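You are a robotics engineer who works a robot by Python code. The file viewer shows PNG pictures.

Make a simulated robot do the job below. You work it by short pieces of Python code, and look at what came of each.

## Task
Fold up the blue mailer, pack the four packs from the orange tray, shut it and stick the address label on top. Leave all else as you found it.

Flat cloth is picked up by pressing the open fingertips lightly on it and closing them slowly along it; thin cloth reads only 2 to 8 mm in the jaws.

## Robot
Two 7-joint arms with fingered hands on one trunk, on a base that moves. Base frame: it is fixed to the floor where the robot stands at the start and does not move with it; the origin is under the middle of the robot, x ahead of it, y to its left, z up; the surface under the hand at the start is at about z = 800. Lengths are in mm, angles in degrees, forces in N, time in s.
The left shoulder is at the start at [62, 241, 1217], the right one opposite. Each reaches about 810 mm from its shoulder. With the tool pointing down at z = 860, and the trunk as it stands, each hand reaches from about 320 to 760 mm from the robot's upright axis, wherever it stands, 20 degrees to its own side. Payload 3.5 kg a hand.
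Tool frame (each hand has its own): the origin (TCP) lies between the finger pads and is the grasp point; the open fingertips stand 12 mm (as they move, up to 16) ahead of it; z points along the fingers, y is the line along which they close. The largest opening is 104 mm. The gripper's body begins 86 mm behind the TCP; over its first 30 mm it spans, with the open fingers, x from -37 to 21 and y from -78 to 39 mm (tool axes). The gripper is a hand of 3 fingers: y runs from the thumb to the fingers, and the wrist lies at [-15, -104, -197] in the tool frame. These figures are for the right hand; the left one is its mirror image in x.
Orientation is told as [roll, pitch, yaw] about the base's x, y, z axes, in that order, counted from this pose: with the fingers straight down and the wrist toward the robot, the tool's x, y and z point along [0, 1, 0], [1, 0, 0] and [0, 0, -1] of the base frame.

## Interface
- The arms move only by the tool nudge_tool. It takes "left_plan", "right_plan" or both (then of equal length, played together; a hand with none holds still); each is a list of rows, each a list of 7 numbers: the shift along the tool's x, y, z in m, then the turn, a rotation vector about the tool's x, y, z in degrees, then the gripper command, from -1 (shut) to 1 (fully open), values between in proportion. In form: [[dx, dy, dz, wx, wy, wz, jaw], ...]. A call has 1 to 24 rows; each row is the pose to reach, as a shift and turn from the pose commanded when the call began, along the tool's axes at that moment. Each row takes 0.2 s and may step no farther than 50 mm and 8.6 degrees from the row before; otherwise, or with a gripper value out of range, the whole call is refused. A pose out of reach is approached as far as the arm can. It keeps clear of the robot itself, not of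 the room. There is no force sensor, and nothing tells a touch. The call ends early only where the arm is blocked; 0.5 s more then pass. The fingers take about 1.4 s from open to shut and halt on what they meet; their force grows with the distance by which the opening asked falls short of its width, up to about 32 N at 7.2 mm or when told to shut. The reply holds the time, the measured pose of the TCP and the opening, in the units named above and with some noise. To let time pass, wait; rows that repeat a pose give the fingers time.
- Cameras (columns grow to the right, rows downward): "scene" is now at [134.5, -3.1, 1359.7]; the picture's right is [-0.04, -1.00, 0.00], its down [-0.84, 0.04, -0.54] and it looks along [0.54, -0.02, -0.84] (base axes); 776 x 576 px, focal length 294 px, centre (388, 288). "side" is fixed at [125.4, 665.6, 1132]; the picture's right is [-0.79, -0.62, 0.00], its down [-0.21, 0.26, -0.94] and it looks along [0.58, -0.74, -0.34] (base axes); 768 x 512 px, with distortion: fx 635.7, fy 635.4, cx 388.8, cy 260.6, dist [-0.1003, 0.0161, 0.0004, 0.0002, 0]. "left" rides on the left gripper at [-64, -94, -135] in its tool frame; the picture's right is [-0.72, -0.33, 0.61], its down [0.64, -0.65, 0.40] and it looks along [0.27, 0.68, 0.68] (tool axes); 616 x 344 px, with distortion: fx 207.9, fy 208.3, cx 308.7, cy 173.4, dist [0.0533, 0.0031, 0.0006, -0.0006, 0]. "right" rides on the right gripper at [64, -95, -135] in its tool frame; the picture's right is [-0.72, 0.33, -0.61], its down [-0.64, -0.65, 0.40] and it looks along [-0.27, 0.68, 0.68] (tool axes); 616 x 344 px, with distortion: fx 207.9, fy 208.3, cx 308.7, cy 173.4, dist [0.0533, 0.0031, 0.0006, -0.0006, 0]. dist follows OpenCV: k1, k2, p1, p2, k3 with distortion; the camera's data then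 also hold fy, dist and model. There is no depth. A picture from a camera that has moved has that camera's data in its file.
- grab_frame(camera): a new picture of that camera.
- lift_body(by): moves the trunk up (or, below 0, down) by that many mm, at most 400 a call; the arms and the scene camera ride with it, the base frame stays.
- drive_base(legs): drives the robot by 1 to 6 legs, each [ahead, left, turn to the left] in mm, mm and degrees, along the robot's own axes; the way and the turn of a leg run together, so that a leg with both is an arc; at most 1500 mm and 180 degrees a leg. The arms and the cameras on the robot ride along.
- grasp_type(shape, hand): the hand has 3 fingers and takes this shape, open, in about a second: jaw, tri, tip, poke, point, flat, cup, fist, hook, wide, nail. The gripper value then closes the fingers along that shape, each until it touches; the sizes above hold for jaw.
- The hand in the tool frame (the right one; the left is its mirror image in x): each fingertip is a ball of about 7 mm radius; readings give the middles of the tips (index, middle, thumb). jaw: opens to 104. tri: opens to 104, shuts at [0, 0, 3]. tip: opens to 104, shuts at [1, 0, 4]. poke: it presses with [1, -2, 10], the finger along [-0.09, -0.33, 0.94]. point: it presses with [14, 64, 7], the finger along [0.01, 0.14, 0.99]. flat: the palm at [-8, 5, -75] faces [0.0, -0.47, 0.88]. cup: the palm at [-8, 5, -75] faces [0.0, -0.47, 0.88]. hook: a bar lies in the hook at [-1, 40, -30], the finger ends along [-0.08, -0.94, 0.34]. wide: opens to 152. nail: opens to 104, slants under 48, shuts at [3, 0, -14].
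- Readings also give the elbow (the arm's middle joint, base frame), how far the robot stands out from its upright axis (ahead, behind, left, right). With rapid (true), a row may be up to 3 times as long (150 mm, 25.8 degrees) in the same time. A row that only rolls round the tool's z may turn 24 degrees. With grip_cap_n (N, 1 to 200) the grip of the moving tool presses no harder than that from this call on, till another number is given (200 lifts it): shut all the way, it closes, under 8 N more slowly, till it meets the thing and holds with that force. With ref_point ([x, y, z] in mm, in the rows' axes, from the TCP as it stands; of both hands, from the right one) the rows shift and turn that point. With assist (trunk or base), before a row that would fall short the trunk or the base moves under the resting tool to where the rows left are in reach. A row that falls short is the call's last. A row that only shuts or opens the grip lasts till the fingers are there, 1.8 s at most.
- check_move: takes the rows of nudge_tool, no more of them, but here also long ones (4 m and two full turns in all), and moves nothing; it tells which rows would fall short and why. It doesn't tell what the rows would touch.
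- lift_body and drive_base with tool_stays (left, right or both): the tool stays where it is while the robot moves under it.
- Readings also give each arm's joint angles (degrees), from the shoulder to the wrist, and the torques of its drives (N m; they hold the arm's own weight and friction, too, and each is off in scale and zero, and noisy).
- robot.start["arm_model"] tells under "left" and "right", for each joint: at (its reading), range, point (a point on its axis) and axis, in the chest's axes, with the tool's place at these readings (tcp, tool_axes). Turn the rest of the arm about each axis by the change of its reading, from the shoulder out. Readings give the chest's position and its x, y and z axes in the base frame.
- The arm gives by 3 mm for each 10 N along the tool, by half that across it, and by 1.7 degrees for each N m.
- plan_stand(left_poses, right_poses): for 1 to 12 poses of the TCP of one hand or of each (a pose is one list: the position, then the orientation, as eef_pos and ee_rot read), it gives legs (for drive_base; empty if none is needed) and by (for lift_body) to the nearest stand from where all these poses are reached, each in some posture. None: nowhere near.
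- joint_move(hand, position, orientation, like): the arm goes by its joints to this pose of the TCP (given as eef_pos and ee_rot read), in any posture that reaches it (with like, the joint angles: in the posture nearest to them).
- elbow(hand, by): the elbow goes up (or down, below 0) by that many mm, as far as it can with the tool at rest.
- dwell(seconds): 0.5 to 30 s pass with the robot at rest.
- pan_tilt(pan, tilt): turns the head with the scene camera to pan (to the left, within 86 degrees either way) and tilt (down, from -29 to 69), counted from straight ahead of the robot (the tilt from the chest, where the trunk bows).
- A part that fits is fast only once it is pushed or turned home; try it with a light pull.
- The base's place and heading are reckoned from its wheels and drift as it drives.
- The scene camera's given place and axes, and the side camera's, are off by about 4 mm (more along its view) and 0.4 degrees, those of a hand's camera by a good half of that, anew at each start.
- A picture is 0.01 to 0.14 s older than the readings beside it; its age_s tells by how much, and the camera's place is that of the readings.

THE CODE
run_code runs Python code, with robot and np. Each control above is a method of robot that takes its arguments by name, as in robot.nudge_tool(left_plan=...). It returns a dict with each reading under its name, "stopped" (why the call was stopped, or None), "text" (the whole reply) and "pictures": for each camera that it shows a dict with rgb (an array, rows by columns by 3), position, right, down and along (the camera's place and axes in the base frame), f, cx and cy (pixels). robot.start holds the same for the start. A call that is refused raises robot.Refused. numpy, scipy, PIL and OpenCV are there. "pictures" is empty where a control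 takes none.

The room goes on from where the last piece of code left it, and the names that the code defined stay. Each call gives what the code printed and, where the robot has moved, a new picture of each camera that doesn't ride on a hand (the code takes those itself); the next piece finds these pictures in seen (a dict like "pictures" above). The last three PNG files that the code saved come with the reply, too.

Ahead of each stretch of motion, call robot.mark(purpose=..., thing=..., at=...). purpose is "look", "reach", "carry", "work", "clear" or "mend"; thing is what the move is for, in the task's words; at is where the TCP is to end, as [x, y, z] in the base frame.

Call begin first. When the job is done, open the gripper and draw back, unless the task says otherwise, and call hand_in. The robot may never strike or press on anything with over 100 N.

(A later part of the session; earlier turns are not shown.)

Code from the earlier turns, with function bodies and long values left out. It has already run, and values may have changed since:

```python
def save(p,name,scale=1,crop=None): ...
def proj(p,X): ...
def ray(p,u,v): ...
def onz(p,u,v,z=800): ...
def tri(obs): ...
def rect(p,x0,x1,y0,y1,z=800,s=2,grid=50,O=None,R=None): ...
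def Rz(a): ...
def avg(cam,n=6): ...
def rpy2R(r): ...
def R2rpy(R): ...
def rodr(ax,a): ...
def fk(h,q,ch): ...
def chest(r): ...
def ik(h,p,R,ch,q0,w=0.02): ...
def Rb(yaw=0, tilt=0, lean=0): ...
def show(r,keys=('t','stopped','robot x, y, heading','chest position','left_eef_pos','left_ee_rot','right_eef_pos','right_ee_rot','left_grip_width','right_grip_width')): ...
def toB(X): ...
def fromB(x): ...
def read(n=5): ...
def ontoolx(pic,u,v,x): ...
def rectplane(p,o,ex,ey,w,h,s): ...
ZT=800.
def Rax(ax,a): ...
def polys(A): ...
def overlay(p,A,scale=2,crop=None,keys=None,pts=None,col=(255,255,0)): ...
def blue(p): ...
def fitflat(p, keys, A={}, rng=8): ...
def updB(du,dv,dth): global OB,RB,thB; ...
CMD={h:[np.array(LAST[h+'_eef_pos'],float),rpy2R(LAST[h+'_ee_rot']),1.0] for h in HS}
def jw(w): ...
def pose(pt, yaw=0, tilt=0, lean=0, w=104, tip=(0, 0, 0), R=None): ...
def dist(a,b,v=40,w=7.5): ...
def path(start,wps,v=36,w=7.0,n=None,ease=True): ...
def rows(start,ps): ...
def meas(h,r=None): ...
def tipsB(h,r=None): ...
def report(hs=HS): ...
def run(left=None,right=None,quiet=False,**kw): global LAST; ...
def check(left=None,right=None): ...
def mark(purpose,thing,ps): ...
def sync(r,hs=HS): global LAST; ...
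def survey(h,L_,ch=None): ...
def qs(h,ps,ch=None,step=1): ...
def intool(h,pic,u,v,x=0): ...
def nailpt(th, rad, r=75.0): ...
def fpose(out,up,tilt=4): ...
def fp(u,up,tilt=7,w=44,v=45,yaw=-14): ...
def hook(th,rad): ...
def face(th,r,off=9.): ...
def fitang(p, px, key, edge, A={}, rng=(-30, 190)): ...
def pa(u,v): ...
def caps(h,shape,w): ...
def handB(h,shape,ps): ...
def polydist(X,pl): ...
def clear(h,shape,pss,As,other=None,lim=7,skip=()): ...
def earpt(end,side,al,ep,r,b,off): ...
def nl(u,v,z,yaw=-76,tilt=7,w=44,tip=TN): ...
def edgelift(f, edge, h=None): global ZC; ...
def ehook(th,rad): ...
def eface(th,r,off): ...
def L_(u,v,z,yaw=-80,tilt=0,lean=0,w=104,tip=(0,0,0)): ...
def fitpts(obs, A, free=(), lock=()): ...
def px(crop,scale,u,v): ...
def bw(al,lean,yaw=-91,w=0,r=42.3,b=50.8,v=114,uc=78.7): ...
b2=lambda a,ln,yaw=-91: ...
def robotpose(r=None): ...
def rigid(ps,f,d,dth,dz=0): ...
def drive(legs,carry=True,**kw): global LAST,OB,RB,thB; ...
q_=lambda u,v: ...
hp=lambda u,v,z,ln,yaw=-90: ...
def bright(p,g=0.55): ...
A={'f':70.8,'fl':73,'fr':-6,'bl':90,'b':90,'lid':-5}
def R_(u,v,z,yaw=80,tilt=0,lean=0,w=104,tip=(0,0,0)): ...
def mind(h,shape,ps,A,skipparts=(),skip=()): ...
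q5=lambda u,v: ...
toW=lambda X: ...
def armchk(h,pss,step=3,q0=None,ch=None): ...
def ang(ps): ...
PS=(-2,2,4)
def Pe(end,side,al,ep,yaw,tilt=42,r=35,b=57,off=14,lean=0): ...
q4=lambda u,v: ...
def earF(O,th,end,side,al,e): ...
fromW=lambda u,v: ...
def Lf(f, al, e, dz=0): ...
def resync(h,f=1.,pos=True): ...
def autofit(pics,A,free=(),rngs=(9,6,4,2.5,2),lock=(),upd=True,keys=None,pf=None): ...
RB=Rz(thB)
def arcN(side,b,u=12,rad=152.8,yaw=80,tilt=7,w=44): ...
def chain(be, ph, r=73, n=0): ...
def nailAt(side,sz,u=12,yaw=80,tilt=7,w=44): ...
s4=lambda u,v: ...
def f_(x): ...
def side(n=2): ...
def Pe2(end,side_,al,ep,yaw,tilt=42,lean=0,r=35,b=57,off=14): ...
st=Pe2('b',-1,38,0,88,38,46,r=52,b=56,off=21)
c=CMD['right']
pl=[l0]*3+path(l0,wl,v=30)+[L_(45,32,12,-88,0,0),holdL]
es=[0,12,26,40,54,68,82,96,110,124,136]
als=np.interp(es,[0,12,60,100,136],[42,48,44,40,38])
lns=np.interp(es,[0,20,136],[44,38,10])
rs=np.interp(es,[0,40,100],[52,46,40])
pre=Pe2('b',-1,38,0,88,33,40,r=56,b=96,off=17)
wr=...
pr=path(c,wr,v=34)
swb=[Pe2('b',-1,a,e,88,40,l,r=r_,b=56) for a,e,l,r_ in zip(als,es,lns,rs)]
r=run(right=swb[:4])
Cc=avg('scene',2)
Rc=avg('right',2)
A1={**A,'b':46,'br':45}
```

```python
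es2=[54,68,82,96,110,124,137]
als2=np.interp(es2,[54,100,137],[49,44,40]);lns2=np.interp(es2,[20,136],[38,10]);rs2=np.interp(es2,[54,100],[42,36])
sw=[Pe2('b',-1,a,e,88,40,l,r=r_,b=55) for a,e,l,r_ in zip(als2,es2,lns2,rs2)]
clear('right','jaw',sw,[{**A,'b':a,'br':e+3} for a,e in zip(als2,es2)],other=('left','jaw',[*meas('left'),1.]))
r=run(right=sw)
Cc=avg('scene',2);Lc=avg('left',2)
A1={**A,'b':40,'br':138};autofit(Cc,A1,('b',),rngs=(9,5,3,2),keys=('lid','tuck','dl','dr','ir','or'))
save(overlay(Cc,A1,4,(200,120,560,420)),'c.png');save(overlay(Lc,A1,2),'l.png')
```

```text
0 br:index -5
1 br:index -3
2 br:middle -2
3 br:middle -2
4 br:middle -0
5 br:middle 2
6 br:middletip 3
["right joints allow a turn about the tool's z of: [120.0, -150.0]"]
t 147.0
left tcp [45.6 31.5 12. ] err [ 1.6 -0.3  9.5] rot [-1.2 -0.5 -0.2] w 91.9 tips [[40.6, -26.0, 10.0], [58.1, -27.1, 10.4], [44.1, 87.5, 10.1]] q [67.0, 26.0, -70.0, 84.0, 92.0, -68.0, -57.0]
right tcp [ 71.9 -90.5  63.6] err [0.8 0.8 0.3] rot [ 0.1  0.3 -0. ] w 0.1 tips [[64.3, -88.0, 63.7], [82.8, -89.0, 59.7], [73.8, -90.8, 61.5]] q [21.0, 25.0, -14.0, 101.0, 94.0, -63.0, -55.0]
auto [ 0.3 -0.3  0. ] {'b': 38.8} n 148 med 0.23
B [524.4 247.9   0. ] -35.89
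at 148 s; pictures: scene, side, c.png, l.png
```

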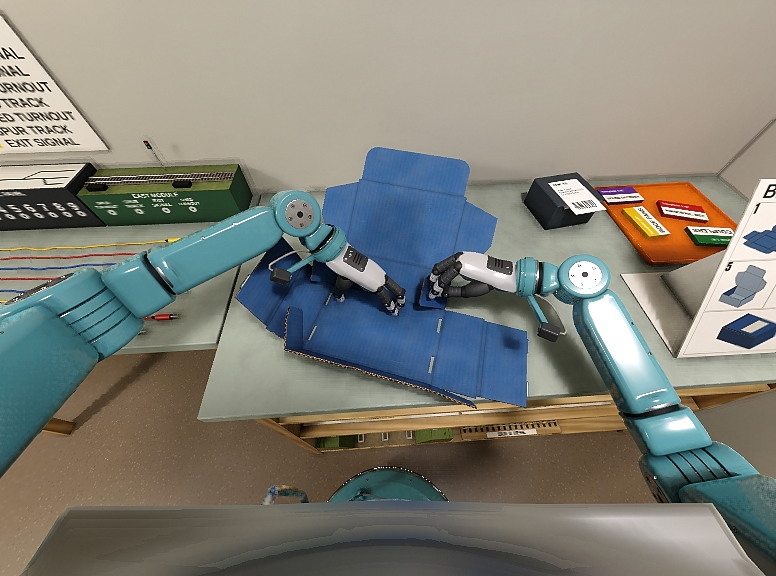

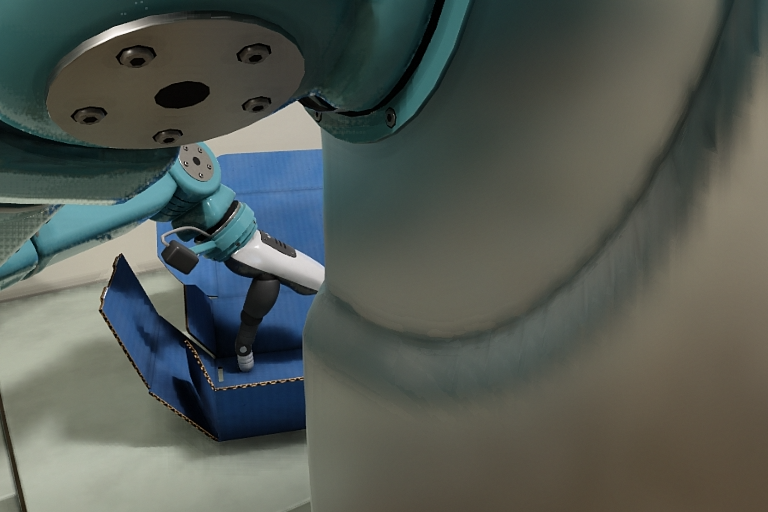

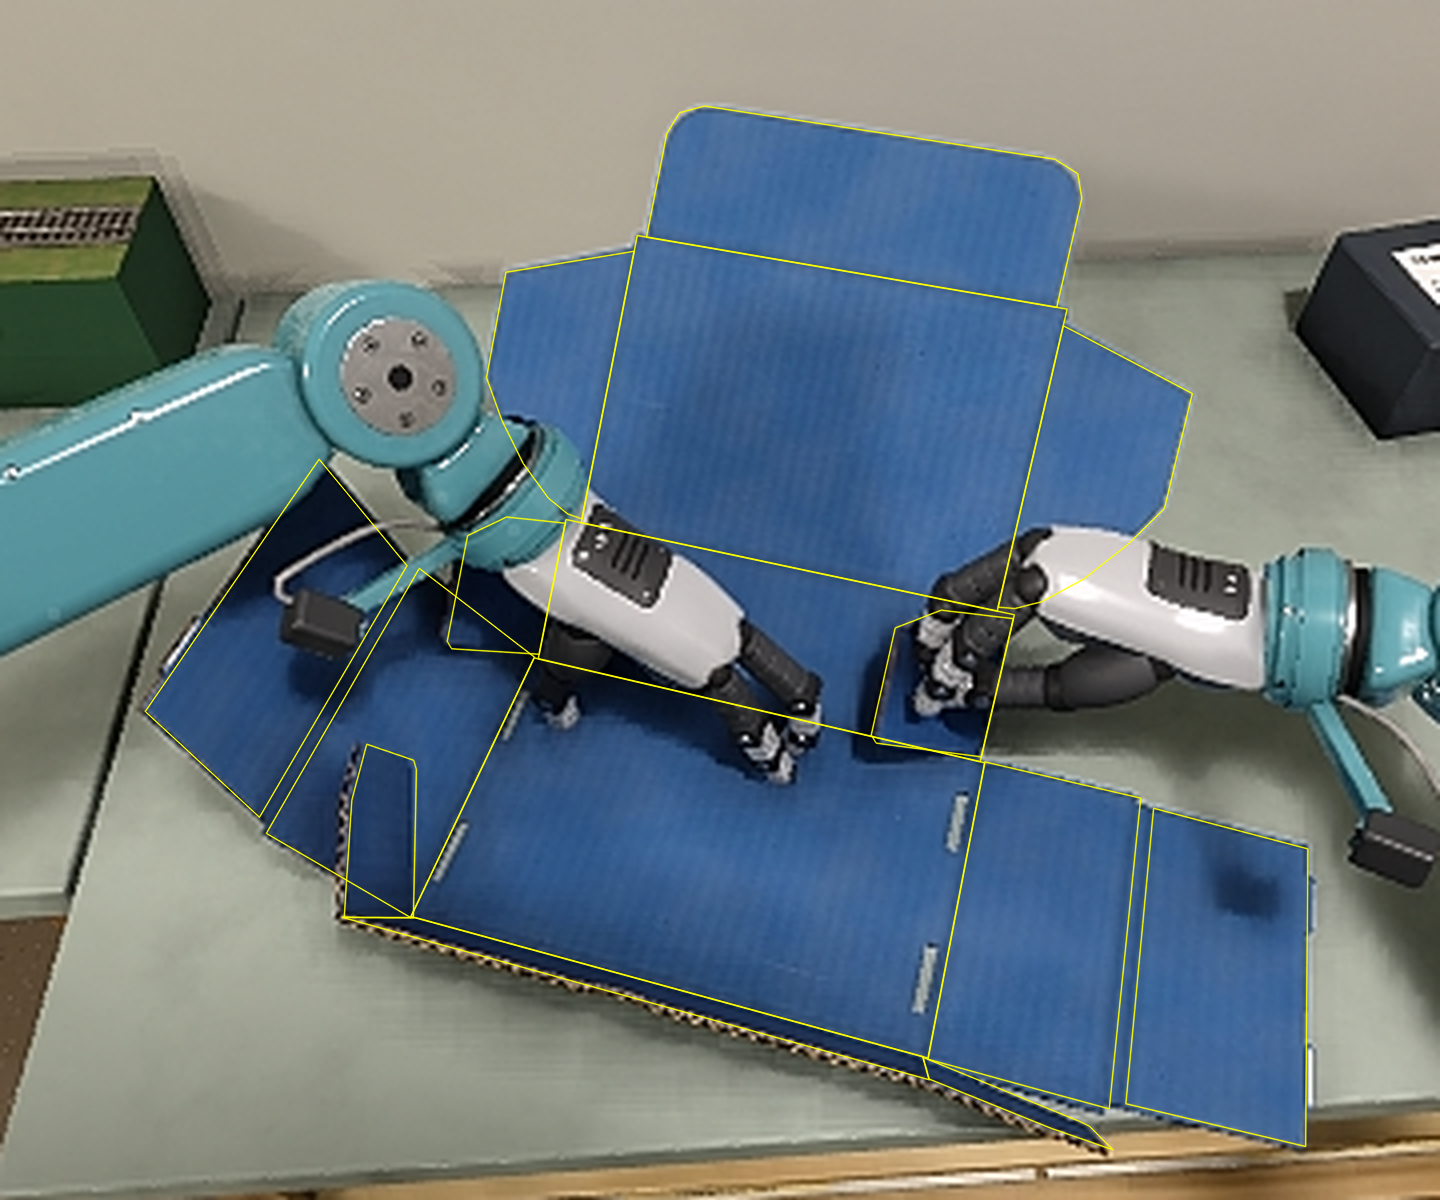

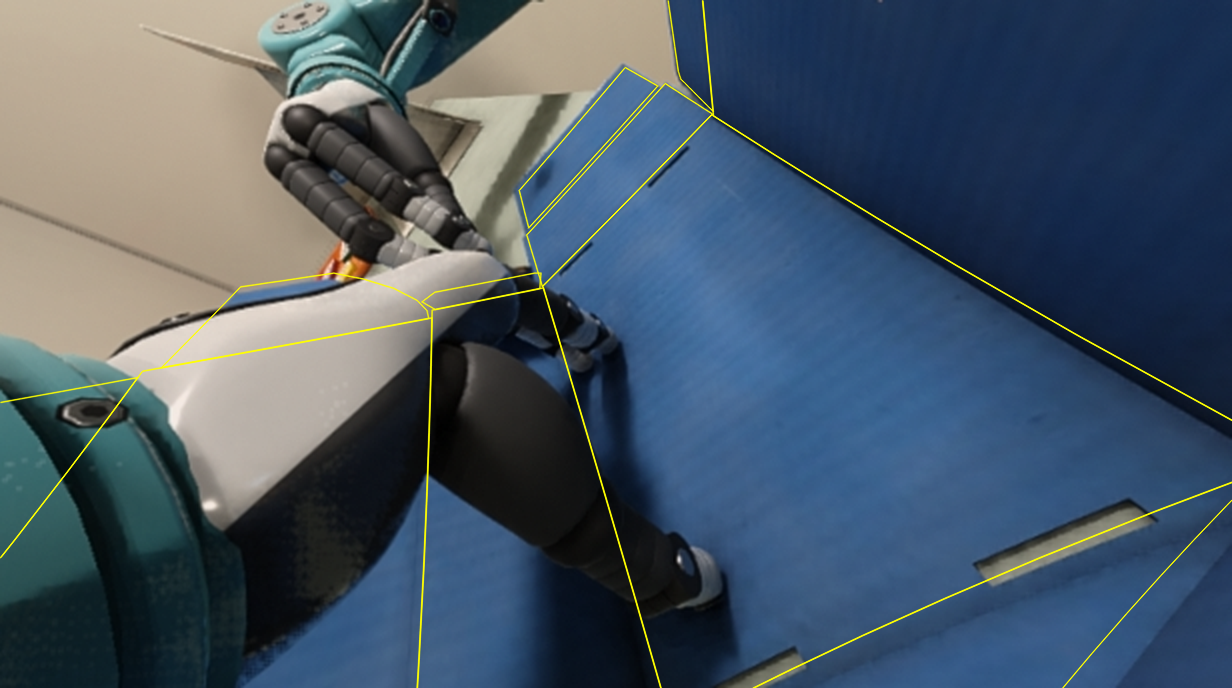

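```python
A.update(b=38.5,br=70)
back=[Pe2('b',-1,40,112,88,40,12,r=36,b=56),Pe2('b',-1,39,84,88,40,10,r=34,b=60,off=17),pose((10,-185,62),88,40,0,w=0,tip=PS),pose((-70,-216,50),86,40,0,w=0,tip=PS),pose((-112,-205,40),85,40,0,w=0,tip=PS)]
esf=[-27,-14,0,14,28,42,56,70,84,98,112,126,137]
alf=np.interp(esf,[-27,-10,30,90,137],[66,68,74,70,66])
swf=[Pe2('f',-1,a,e,np.interp(e,[-20,134],[85,97]),40,0,r=np.interp(e,[-27,30],[40,33])) for a,e in zip(alf,esf)]
pa=path(CMD['right'],back+[swf[0]],v=34)
lm=[*meas('left'),1.]
clear('right','jaw',pa[3:],A,other=('left','jaw',lm));print('sweep')
clear('right','jaw',swf,[{**A,'f':a,'fr':max(e+9,-7)} for a,e in zip(alf,esf)],other=('left','jaw',lm))
check(right=pa+swf[1:]);armchk('right',pa+swf[1:],4)
```

```text
5 fr:middletip 0
6 fr:middle -4
7 fr:middle -2
sweep
0 fr:middle -2
1 fr:middle -9
2 fr:middle -9
3 fr:middle -9
4 fr:middle -7
5 fr:middle -6
6 fr:middle -3
7 fr:middle 0
8 fr:middle 4
right 23 ['every row is in reach']
0 [ 20.  27. -12. 103.  96. -64. -54.] 0.0 0.0 elbowW [-337. -202.  899.] wristW [ -70. -136.  950.] board 150
4 [ -6.  33.   6. 119. 103. -66. -70.] 0.0 0.0 elbowW [-452. -236.  909.] wristW [-177. -200.  947.] board 127
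8 [-33.  24.  13. 133. 101. -64. -81.] 0.0 0.0 elbowW [-578. -199.  941.] wristW [-300. -178.  925.] board 210
12 [-27.  23.   7. 131.  96. -63. -78.] 0.0 0.0 elbowW [-553. -193.  921.] wristW [-276. -155.  917.] board 207
16 [-11.  27.   3. 124.  97. -67. -71.] 0.0 0.0 elbowW [-479. -209.  899.] wristW [-205. -160.  931.] board 169
20 [  1.  24.  -7. 120.  92. -67. -65.] 0.0 0.0 elbowW [-425. -192.  883.] wristW [-161. -117.  939.] board 191
22 [  3.  22. -11. 120.  88. -67. -64.] 0.0 0.0 elbowW [-417. -180.  878.] wristW [-158.  -92.  937.] board 212
at 150 s; pictures: scene, side
```

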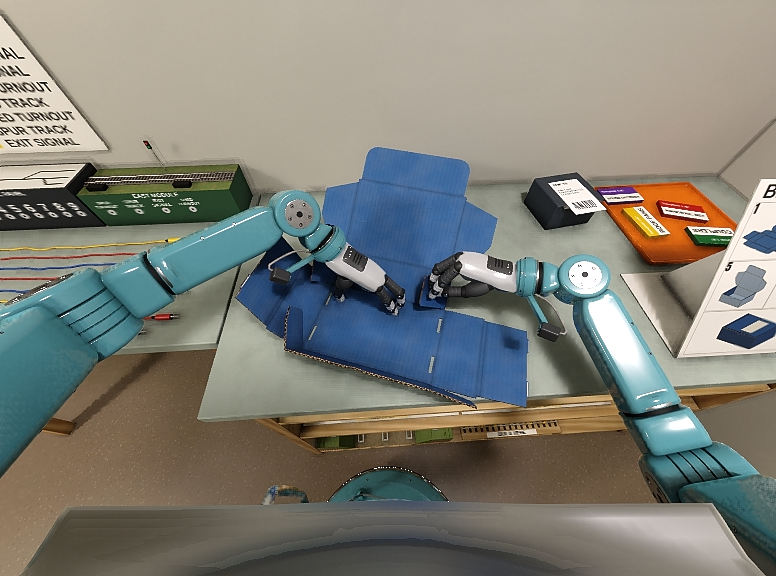

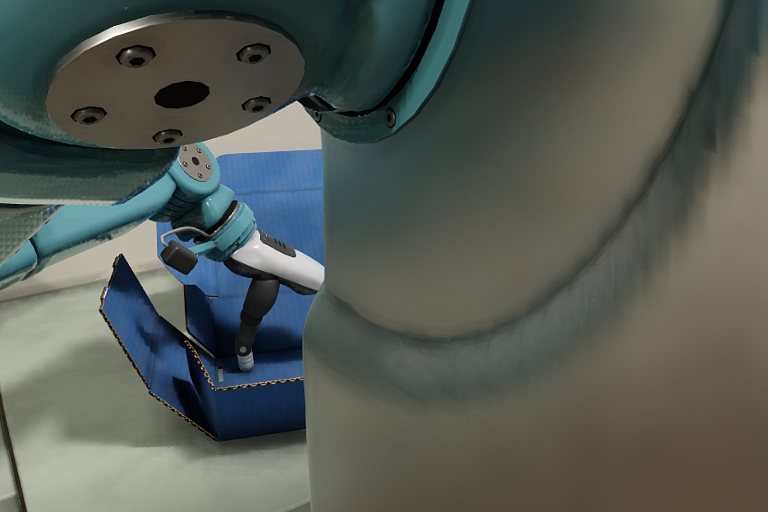

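```python
back=[Pe2('b',-1,40,112,88,40,12,r=36,b=56),Pe2('b',-1,39,84,88,40,10,r=34,b=60,off=17),pose((5,-190,60),88,40,0,w=0,tip=PS),pose((-70,-220,46),87,40,0,w=0,tip=PS),pose((-118,-219,38),86,40,0,w=0,tip=PS)]
s0=pose((-132,-183,34),85,40,0,w=0,tip=PS)
esf=[-14,0,14,28,42,56,70,84,98,112,126,138]
alf=np.interp(esf,[-27,-10,30,90,137],[66,68,74,70,66])
swf=[Pe2('f',-1,a,e,np.interp(e,[-20,134],[85,97]),40,0,r=np.interp(e,[-27,30],[38,33]),b=56) for a,e in zip(alf,esf)]
pa=path(CMD['right'],back+[s0],v=34)
clear('right','jaw',pa[3:],A,other=('left','jaw',lm),lim=5)
mark('work','blue mailer: front-right ear',swf)
r=run(right=pa+swf)
Cc=avg('scene',2);Lc=avg('left',2)
A1={**A,'fr':136};autofit(Cc,A1,('b','br','f'),rngs=(5,3,2),keys=('lid','tuck','dl','dr','ir','or','br','f'))
save(overlay(Cc,A1,4,(200,120,560,420)),'c.png');save(overlay(Lc,A1,2),'l.png')
```

```text
5 fr:middle 3
6 fr:middle 3
["right joints allow a turn about the tool's z of: [70.0, -230.0]"]
t 154.6
left tcp [46.3 30.7 13.5] err [ 2.5 -1.3 11. ] rot [-1.4 -0.6 -0.1] w 92.7 tips [[41.3, -26.8, 11.7], [59.4, -28.4, 11.0], [42.6, 88.0, 10.7]] q [66.0, 26.0, -70.0, 84.0, 92.0, -67.0, -57.0]
right tcp [-46.4 -91.1  52.4] err [ 0.8 -1.1 -0.5] rot [ 0.  -0.3 -0.5] w 0.1 tips [[-54.2, -89.8, 51.1], [-35.4, -87.9, 50.6], [-44.0, -90.7, 51.9]] q [3.0, 24.0, -13.0, 121.0, 89.0, -64.0, -64.0]
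auto [-0.4  1.3 -0.3] {'b': 38.0, 'br': 75.9, 'f': 72.1} n 181 med 0.21
B [524.8 249.3   0. ] -36.19
at 155 s; pictures: scene, side, c.png, l.png
```

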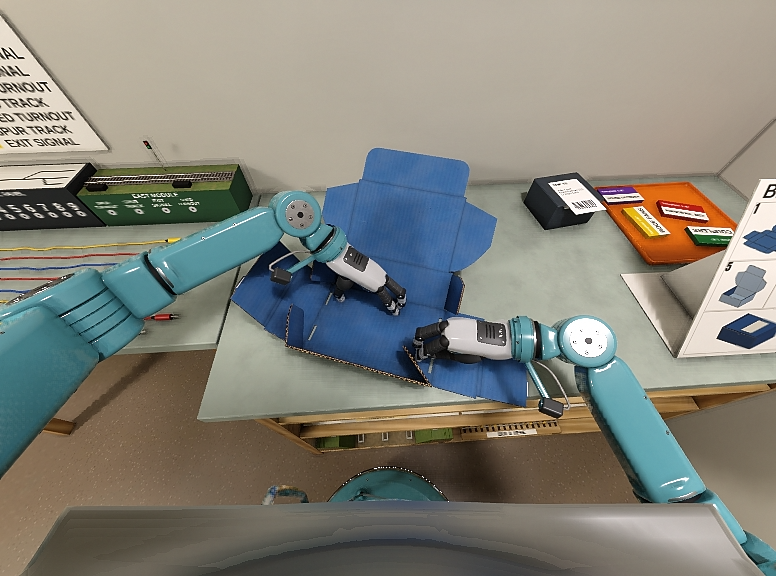

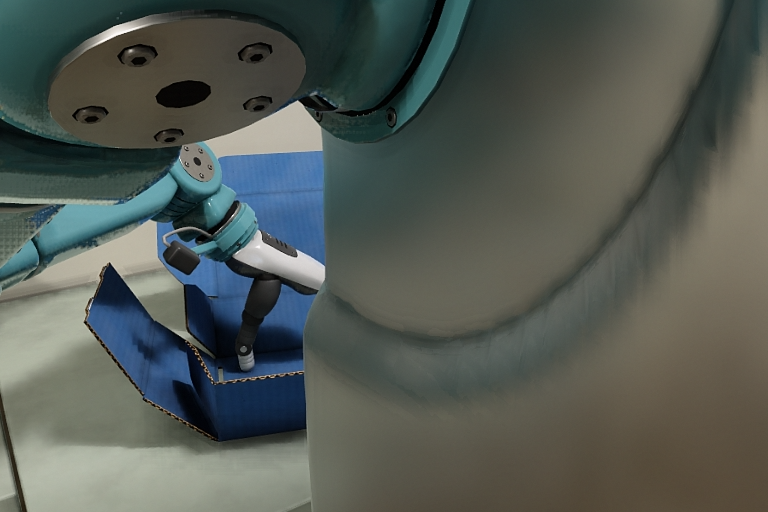

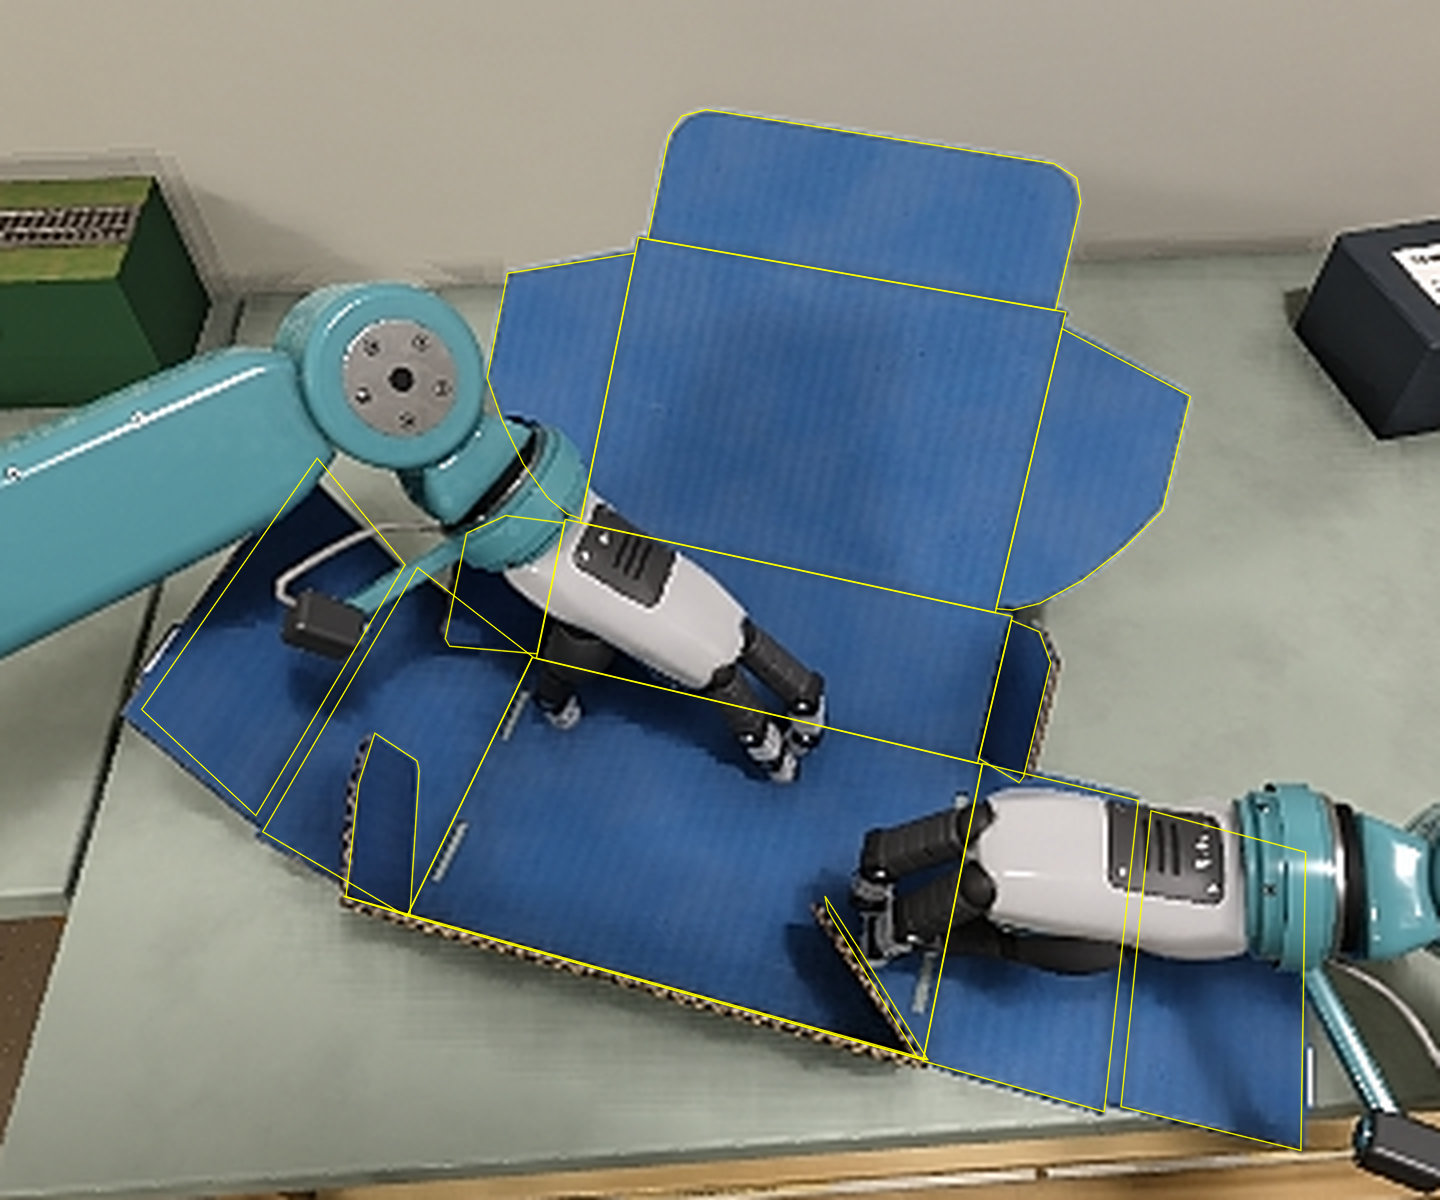

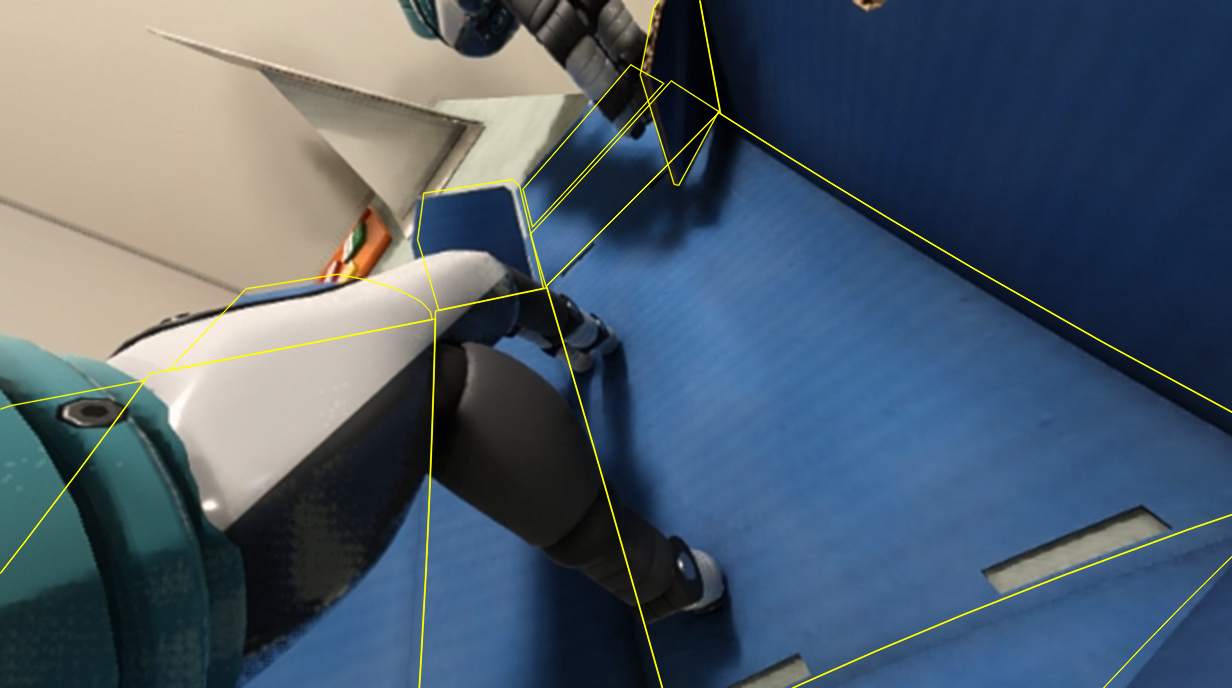

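```python
A.update(fr=72,ol=40,il=24,f=72,br=73)
wr=[Pe2('f',-1,70,108,94,38,0,r=34,b=57),Pe2('f',-1,70,78,92,34,0,r=36,b=58,off=19),R_(-10,-215,62,88,20,0,w=30),R_(0,-250,62,86,9,0,w=80)]
pr=path(CMD['right'],wr,v=34)
clear('right','jaw',pr[3:],A,lim=4)
mark('reach','blue mailer: right side flap',pr)
r=run(right=pr,quiet=True)
r=robot.grasp_type(shape='nail',hand='right');LAST=r;CMD['right'][2]=1.0
resync('right',.8)
hov=nailAt(-1,(172,24),u=3,yaw=86)
pr=path(CMD['right'],[hov],n=4)+[hov]*2
r=run(right=pr)
Cc=avg('scene',3);Rc=avg('right',3)
autofit(Cc,A,('b','br','f','fr'),rngs=(3,2.5,2),keys=('lid','tuck','dl','dr','ir','or','br','f','fr'))
print(fitflat(Rc,['ir','or'],A),fitflat(Cc,['ir','or'],A))
save(overlay(Cc,A,6,(400,280,600,430),pts=tipsB('right')+[0,0,ZT]),'c.png');save(overlay(Rc,A,2.5,pts=tipsB('right')+[0,0,ZT]),'r.png');report()
```

```text
["right joints allow a turn about the tool's z of: [30.0, -200.0]"]
["right joints allow a turn about the tool's z of: [50.0, -220.0]"]
t 160.5
left tcp [46.6 29.1 13.4] err [ 2.6 -1.9 10.9] rot [-1.3 -0.4 -0.2] w 92.0 tips [[41.8, -28.5, 11.6], [59.7, -29.4, 12.3], [44.7, 86.2, 11.3]] q [67.0, 26.0, -70.0, 85.0, 92.0, -68.0, -57.0]
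right tcp [   4.  -260.2   14.2] err [-1.8  0.3  1.4] rot [0.2 0.1 0. ] w 43.3 tips [[4.7, -233.4, 30.5], [12.4, -271.4, 60.2], [0.7, -290.6, 24.4]] q [-2.0, 47.0, -1.0, 126.0, 77.0, -71.0, -45.0]
auto [-0.5 -1.3  0.3] {'b': 38.1, 'br': 76.6, 'f': 72.9, 'fr': 72.0} n 218 med 0.35
B [523.6 248.6   0. ] -35.89
(array([-6.03, -1.3 ,  0.22, -3.91]), 43, np.float64(0.78)) (array([-0.23,  1.62,  0.12,  1.74]), 67, np.float64(1.53))
left tcp [47.3 30.1 13.4] err [ 2.6 -1.9 10.9] rot [-1.3 -0.4 -0.2] w 92.0 tips [[42.2, -27.5, 11.6], [60.1, -28.4, 12.3], [45.7, 87.2, 11.3]] q [67.0, 26.0, -70.0, 85.0, 92.0, -68.0, -57.0]
right tcp [   3.2 -259.    14.2] err [-1.8  0.3  1.4] rot [0.2 0.1 0. ] w 43.3 tips [[4.0, -232.2, 30.5], [11.5, -270.2, 60.2], [-0.3, -289.3, 24.4]] q [-2.0, 47.0, -1.0, 126.0, 77.0, -71.0, -45.0]
at 161 s; pictures: scene, side, c.png, r.png
```

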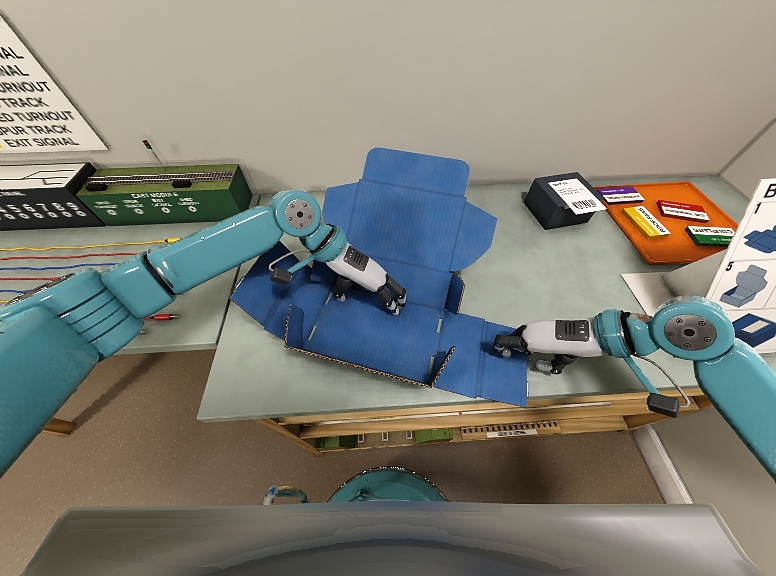

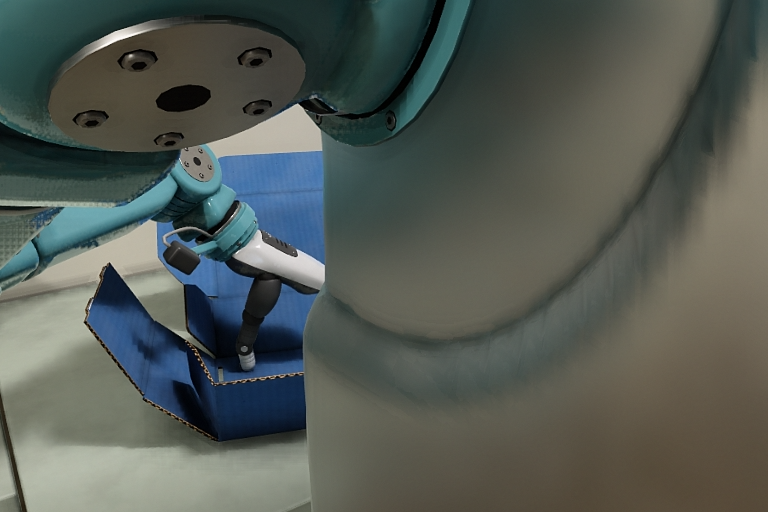

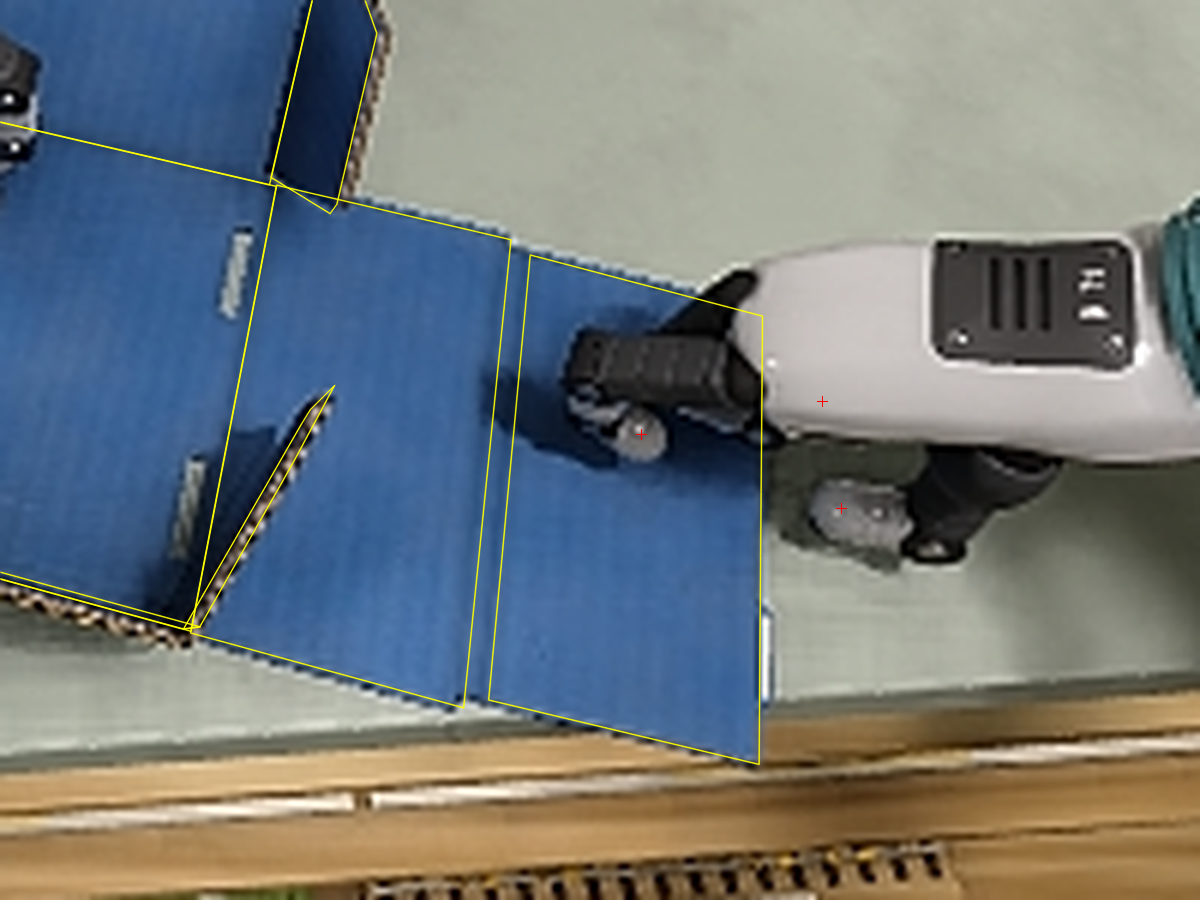

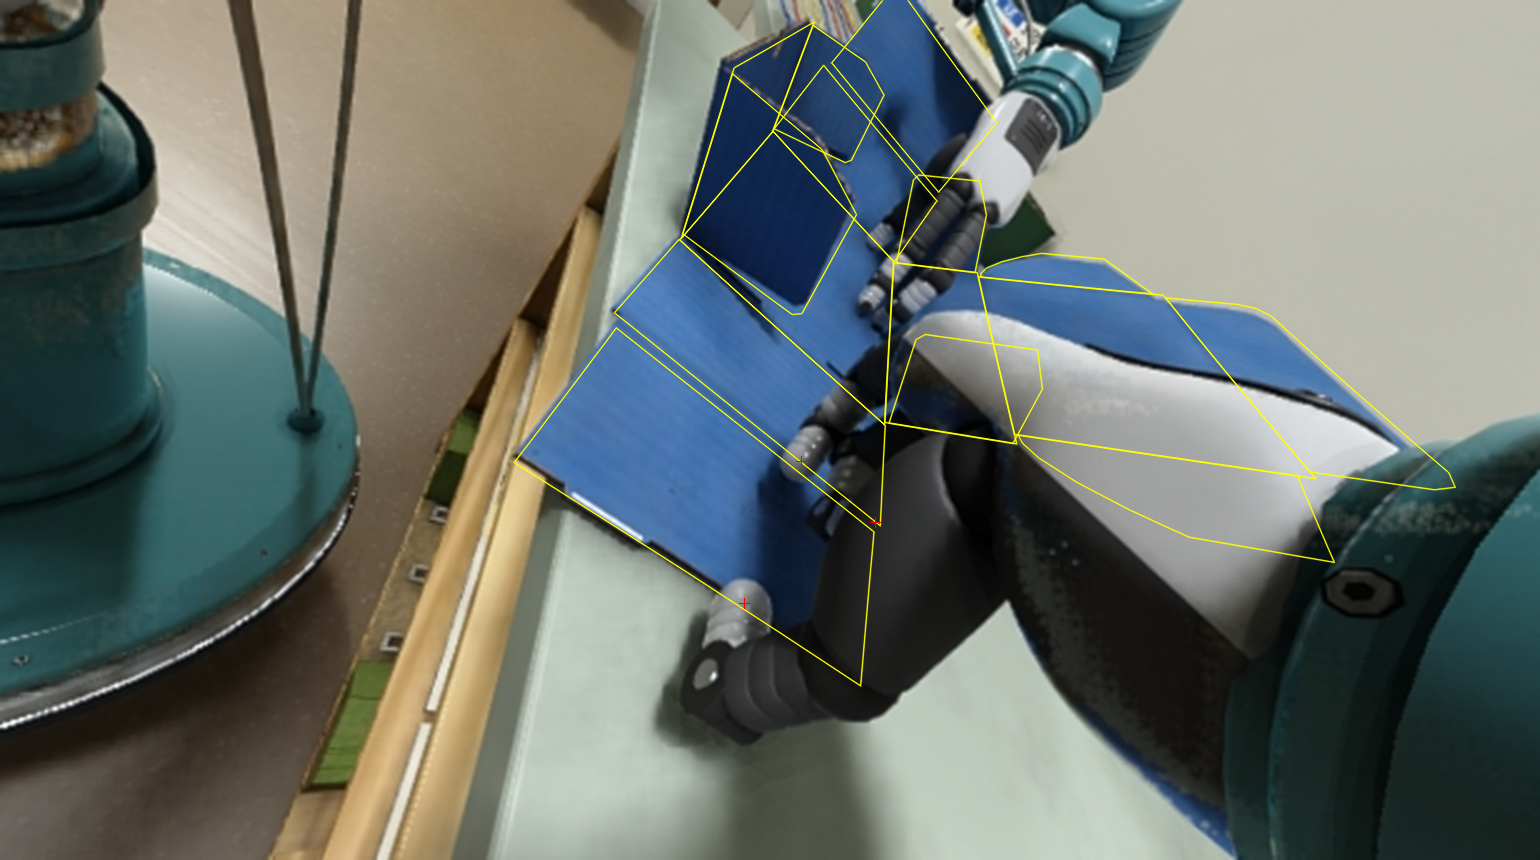

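```python
resync('right',.7)
N=lambda s,z:nailAt(-1,(s-120.3,z),u=3,yaw=86)
pr=[N(288,11),N(288,4.8),N(288,4.8),N(283,5.3),N(279,5.5),N(275.7,5.5),N(275.7,5.5)]
mark('work','blue mailer: right side flap',pr)
r=run(right=pr)
Rc=avg('right',2);save(overlay(Rc,A,5,(160,130,400,330),pts=tipsB('right')+[0,0,ZT]),'r.png')
```

```text
["right joints allow a turn about the tool's z of: [90.0, -220.0]"]
t 163.0
left tcp [48.1 28.5 13.3] err [ 3.3 -3.5 10.8] rot [-1.5 -0.6  0. ] w 92.3 tips [[43.2, -29.1, 11.6], [60.9, -30.0, 10.7], [46.3, 85.6, 11.0]] q [66.0, 26.0, -70.0, 85.0, 92.0, -67.0, -57.0]
right tcp [   7.1 -246.4   -3.3] err [ 1.3 -2.5  2.4] rot [-0.7 -0.2  0.3] w 44.8 tips [[7.6, -219.3, 13.4], [15.4, -256.8, 42.9], [3.8, -278.9, 8.3]] q [1.0, 45.0, -6.0, 124.0, 74.0, -70.0, -45.0]
at 163 s; pictures: scene, side, r.png
```

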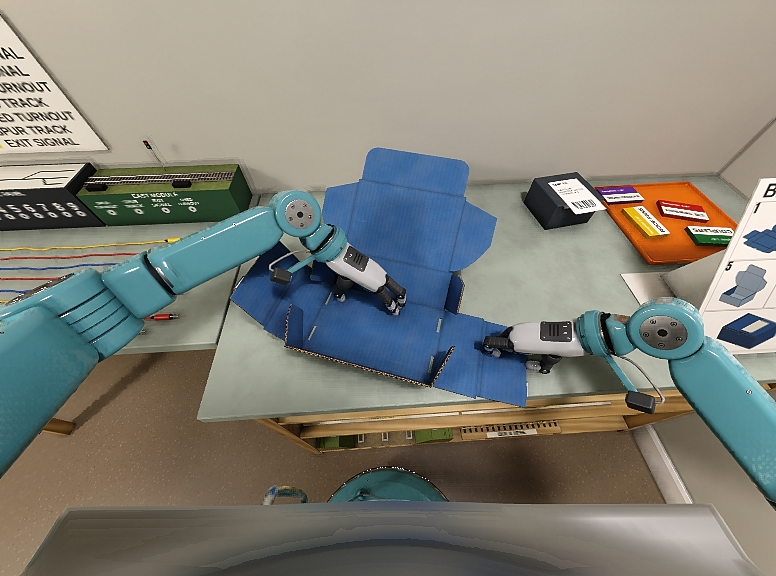

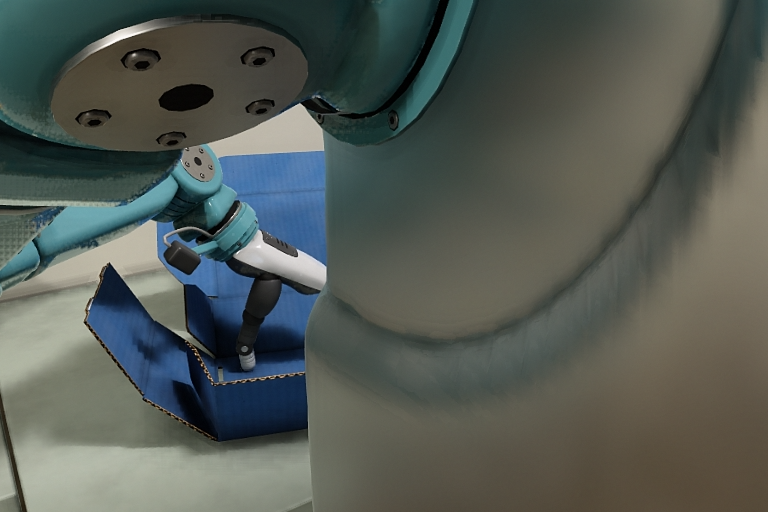

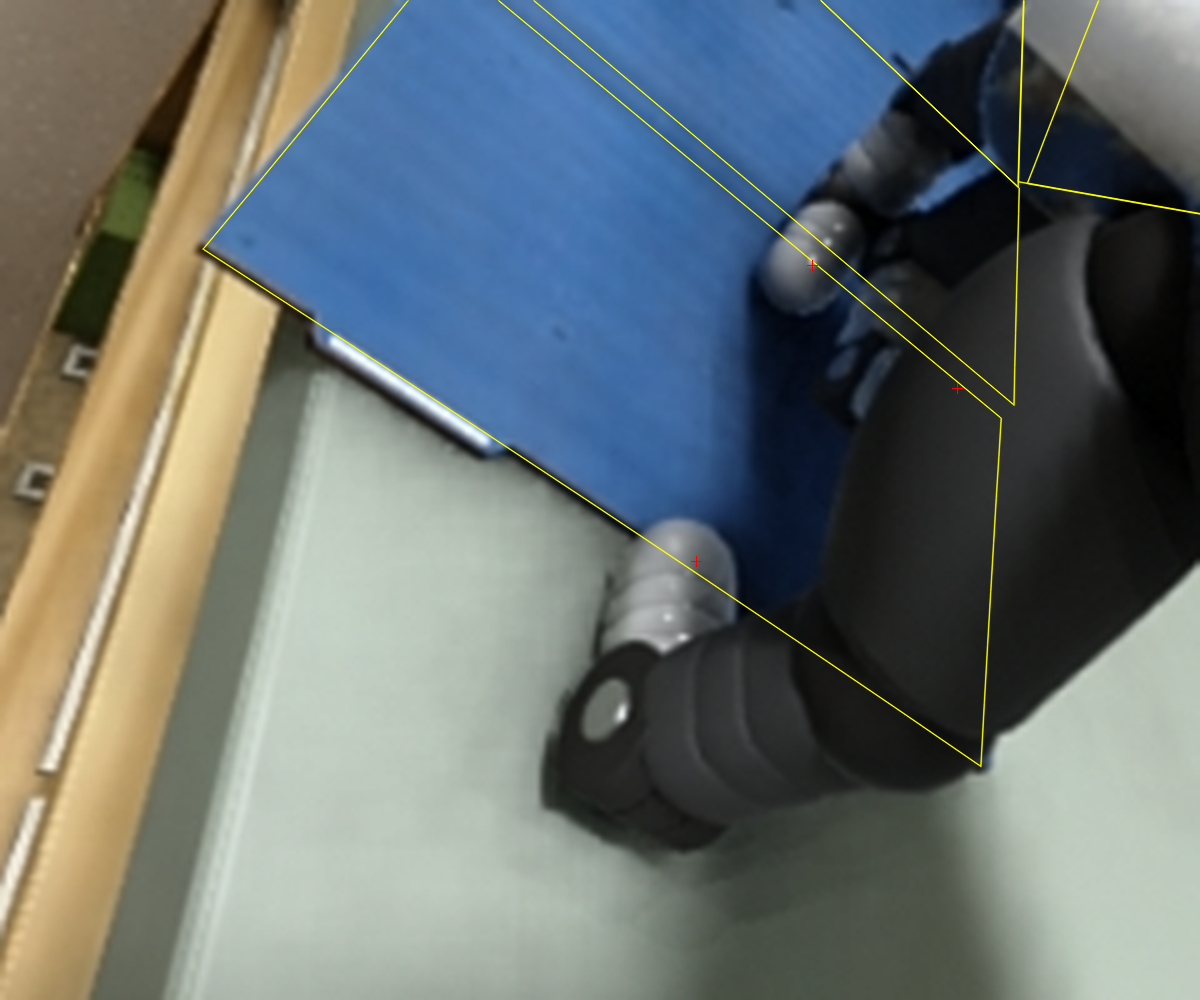

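```python
pr=[N(274.6,5.5)]+[arcN(-1,b,u=3,rad=148.0,yaw=86) for b in (0.6,1.6,3.2,5.5,8)]
r=run(right=pr)
Cc=avg('scene',2);Rc=avg('right',2)
A.update({'or':2.7,'ir':13})
save(overlay(Cc,A,6,(400,280,600,430),pts=tipsB('right')+[0,0,ZT]),'c.png');save(overlay(Rc,A,2.5,pts=tipsB('right')+[0,0,ZT]),'r.png')
```

```text
["right joints allow a turn about the tool's z of: [60.0, -220.0]"]
t 166.8
left tcp [47.3 30.7 13.4] err [ 2.6 -1.3 10.9] rot [-1.4 -0.7 -0.1] w 91.9 tips [[42.4, -26.8, 11.6], [60.9, -27.9, 11.2], [45.9, 86.9, 10.1]] q [66.0, 26.0, -70.0, 84.0, 92.0, -67.0, -57.0]
right tcp [   6.5 -243.3   16.2] err [ 0.7 -1.8 -0.2] rot [-0.3 -0.1  0.4] w 43.4 tips [[7.0, -216.3, 33.1], [14.8, -254.0, 62.3], [2.8, -273.6, 27.3]] q [2.0, 45.0, -4.0, 126.0, 74.0, -73.0, -43.0]
at 167 s; pictures: scene, side, c.png, r.png
```

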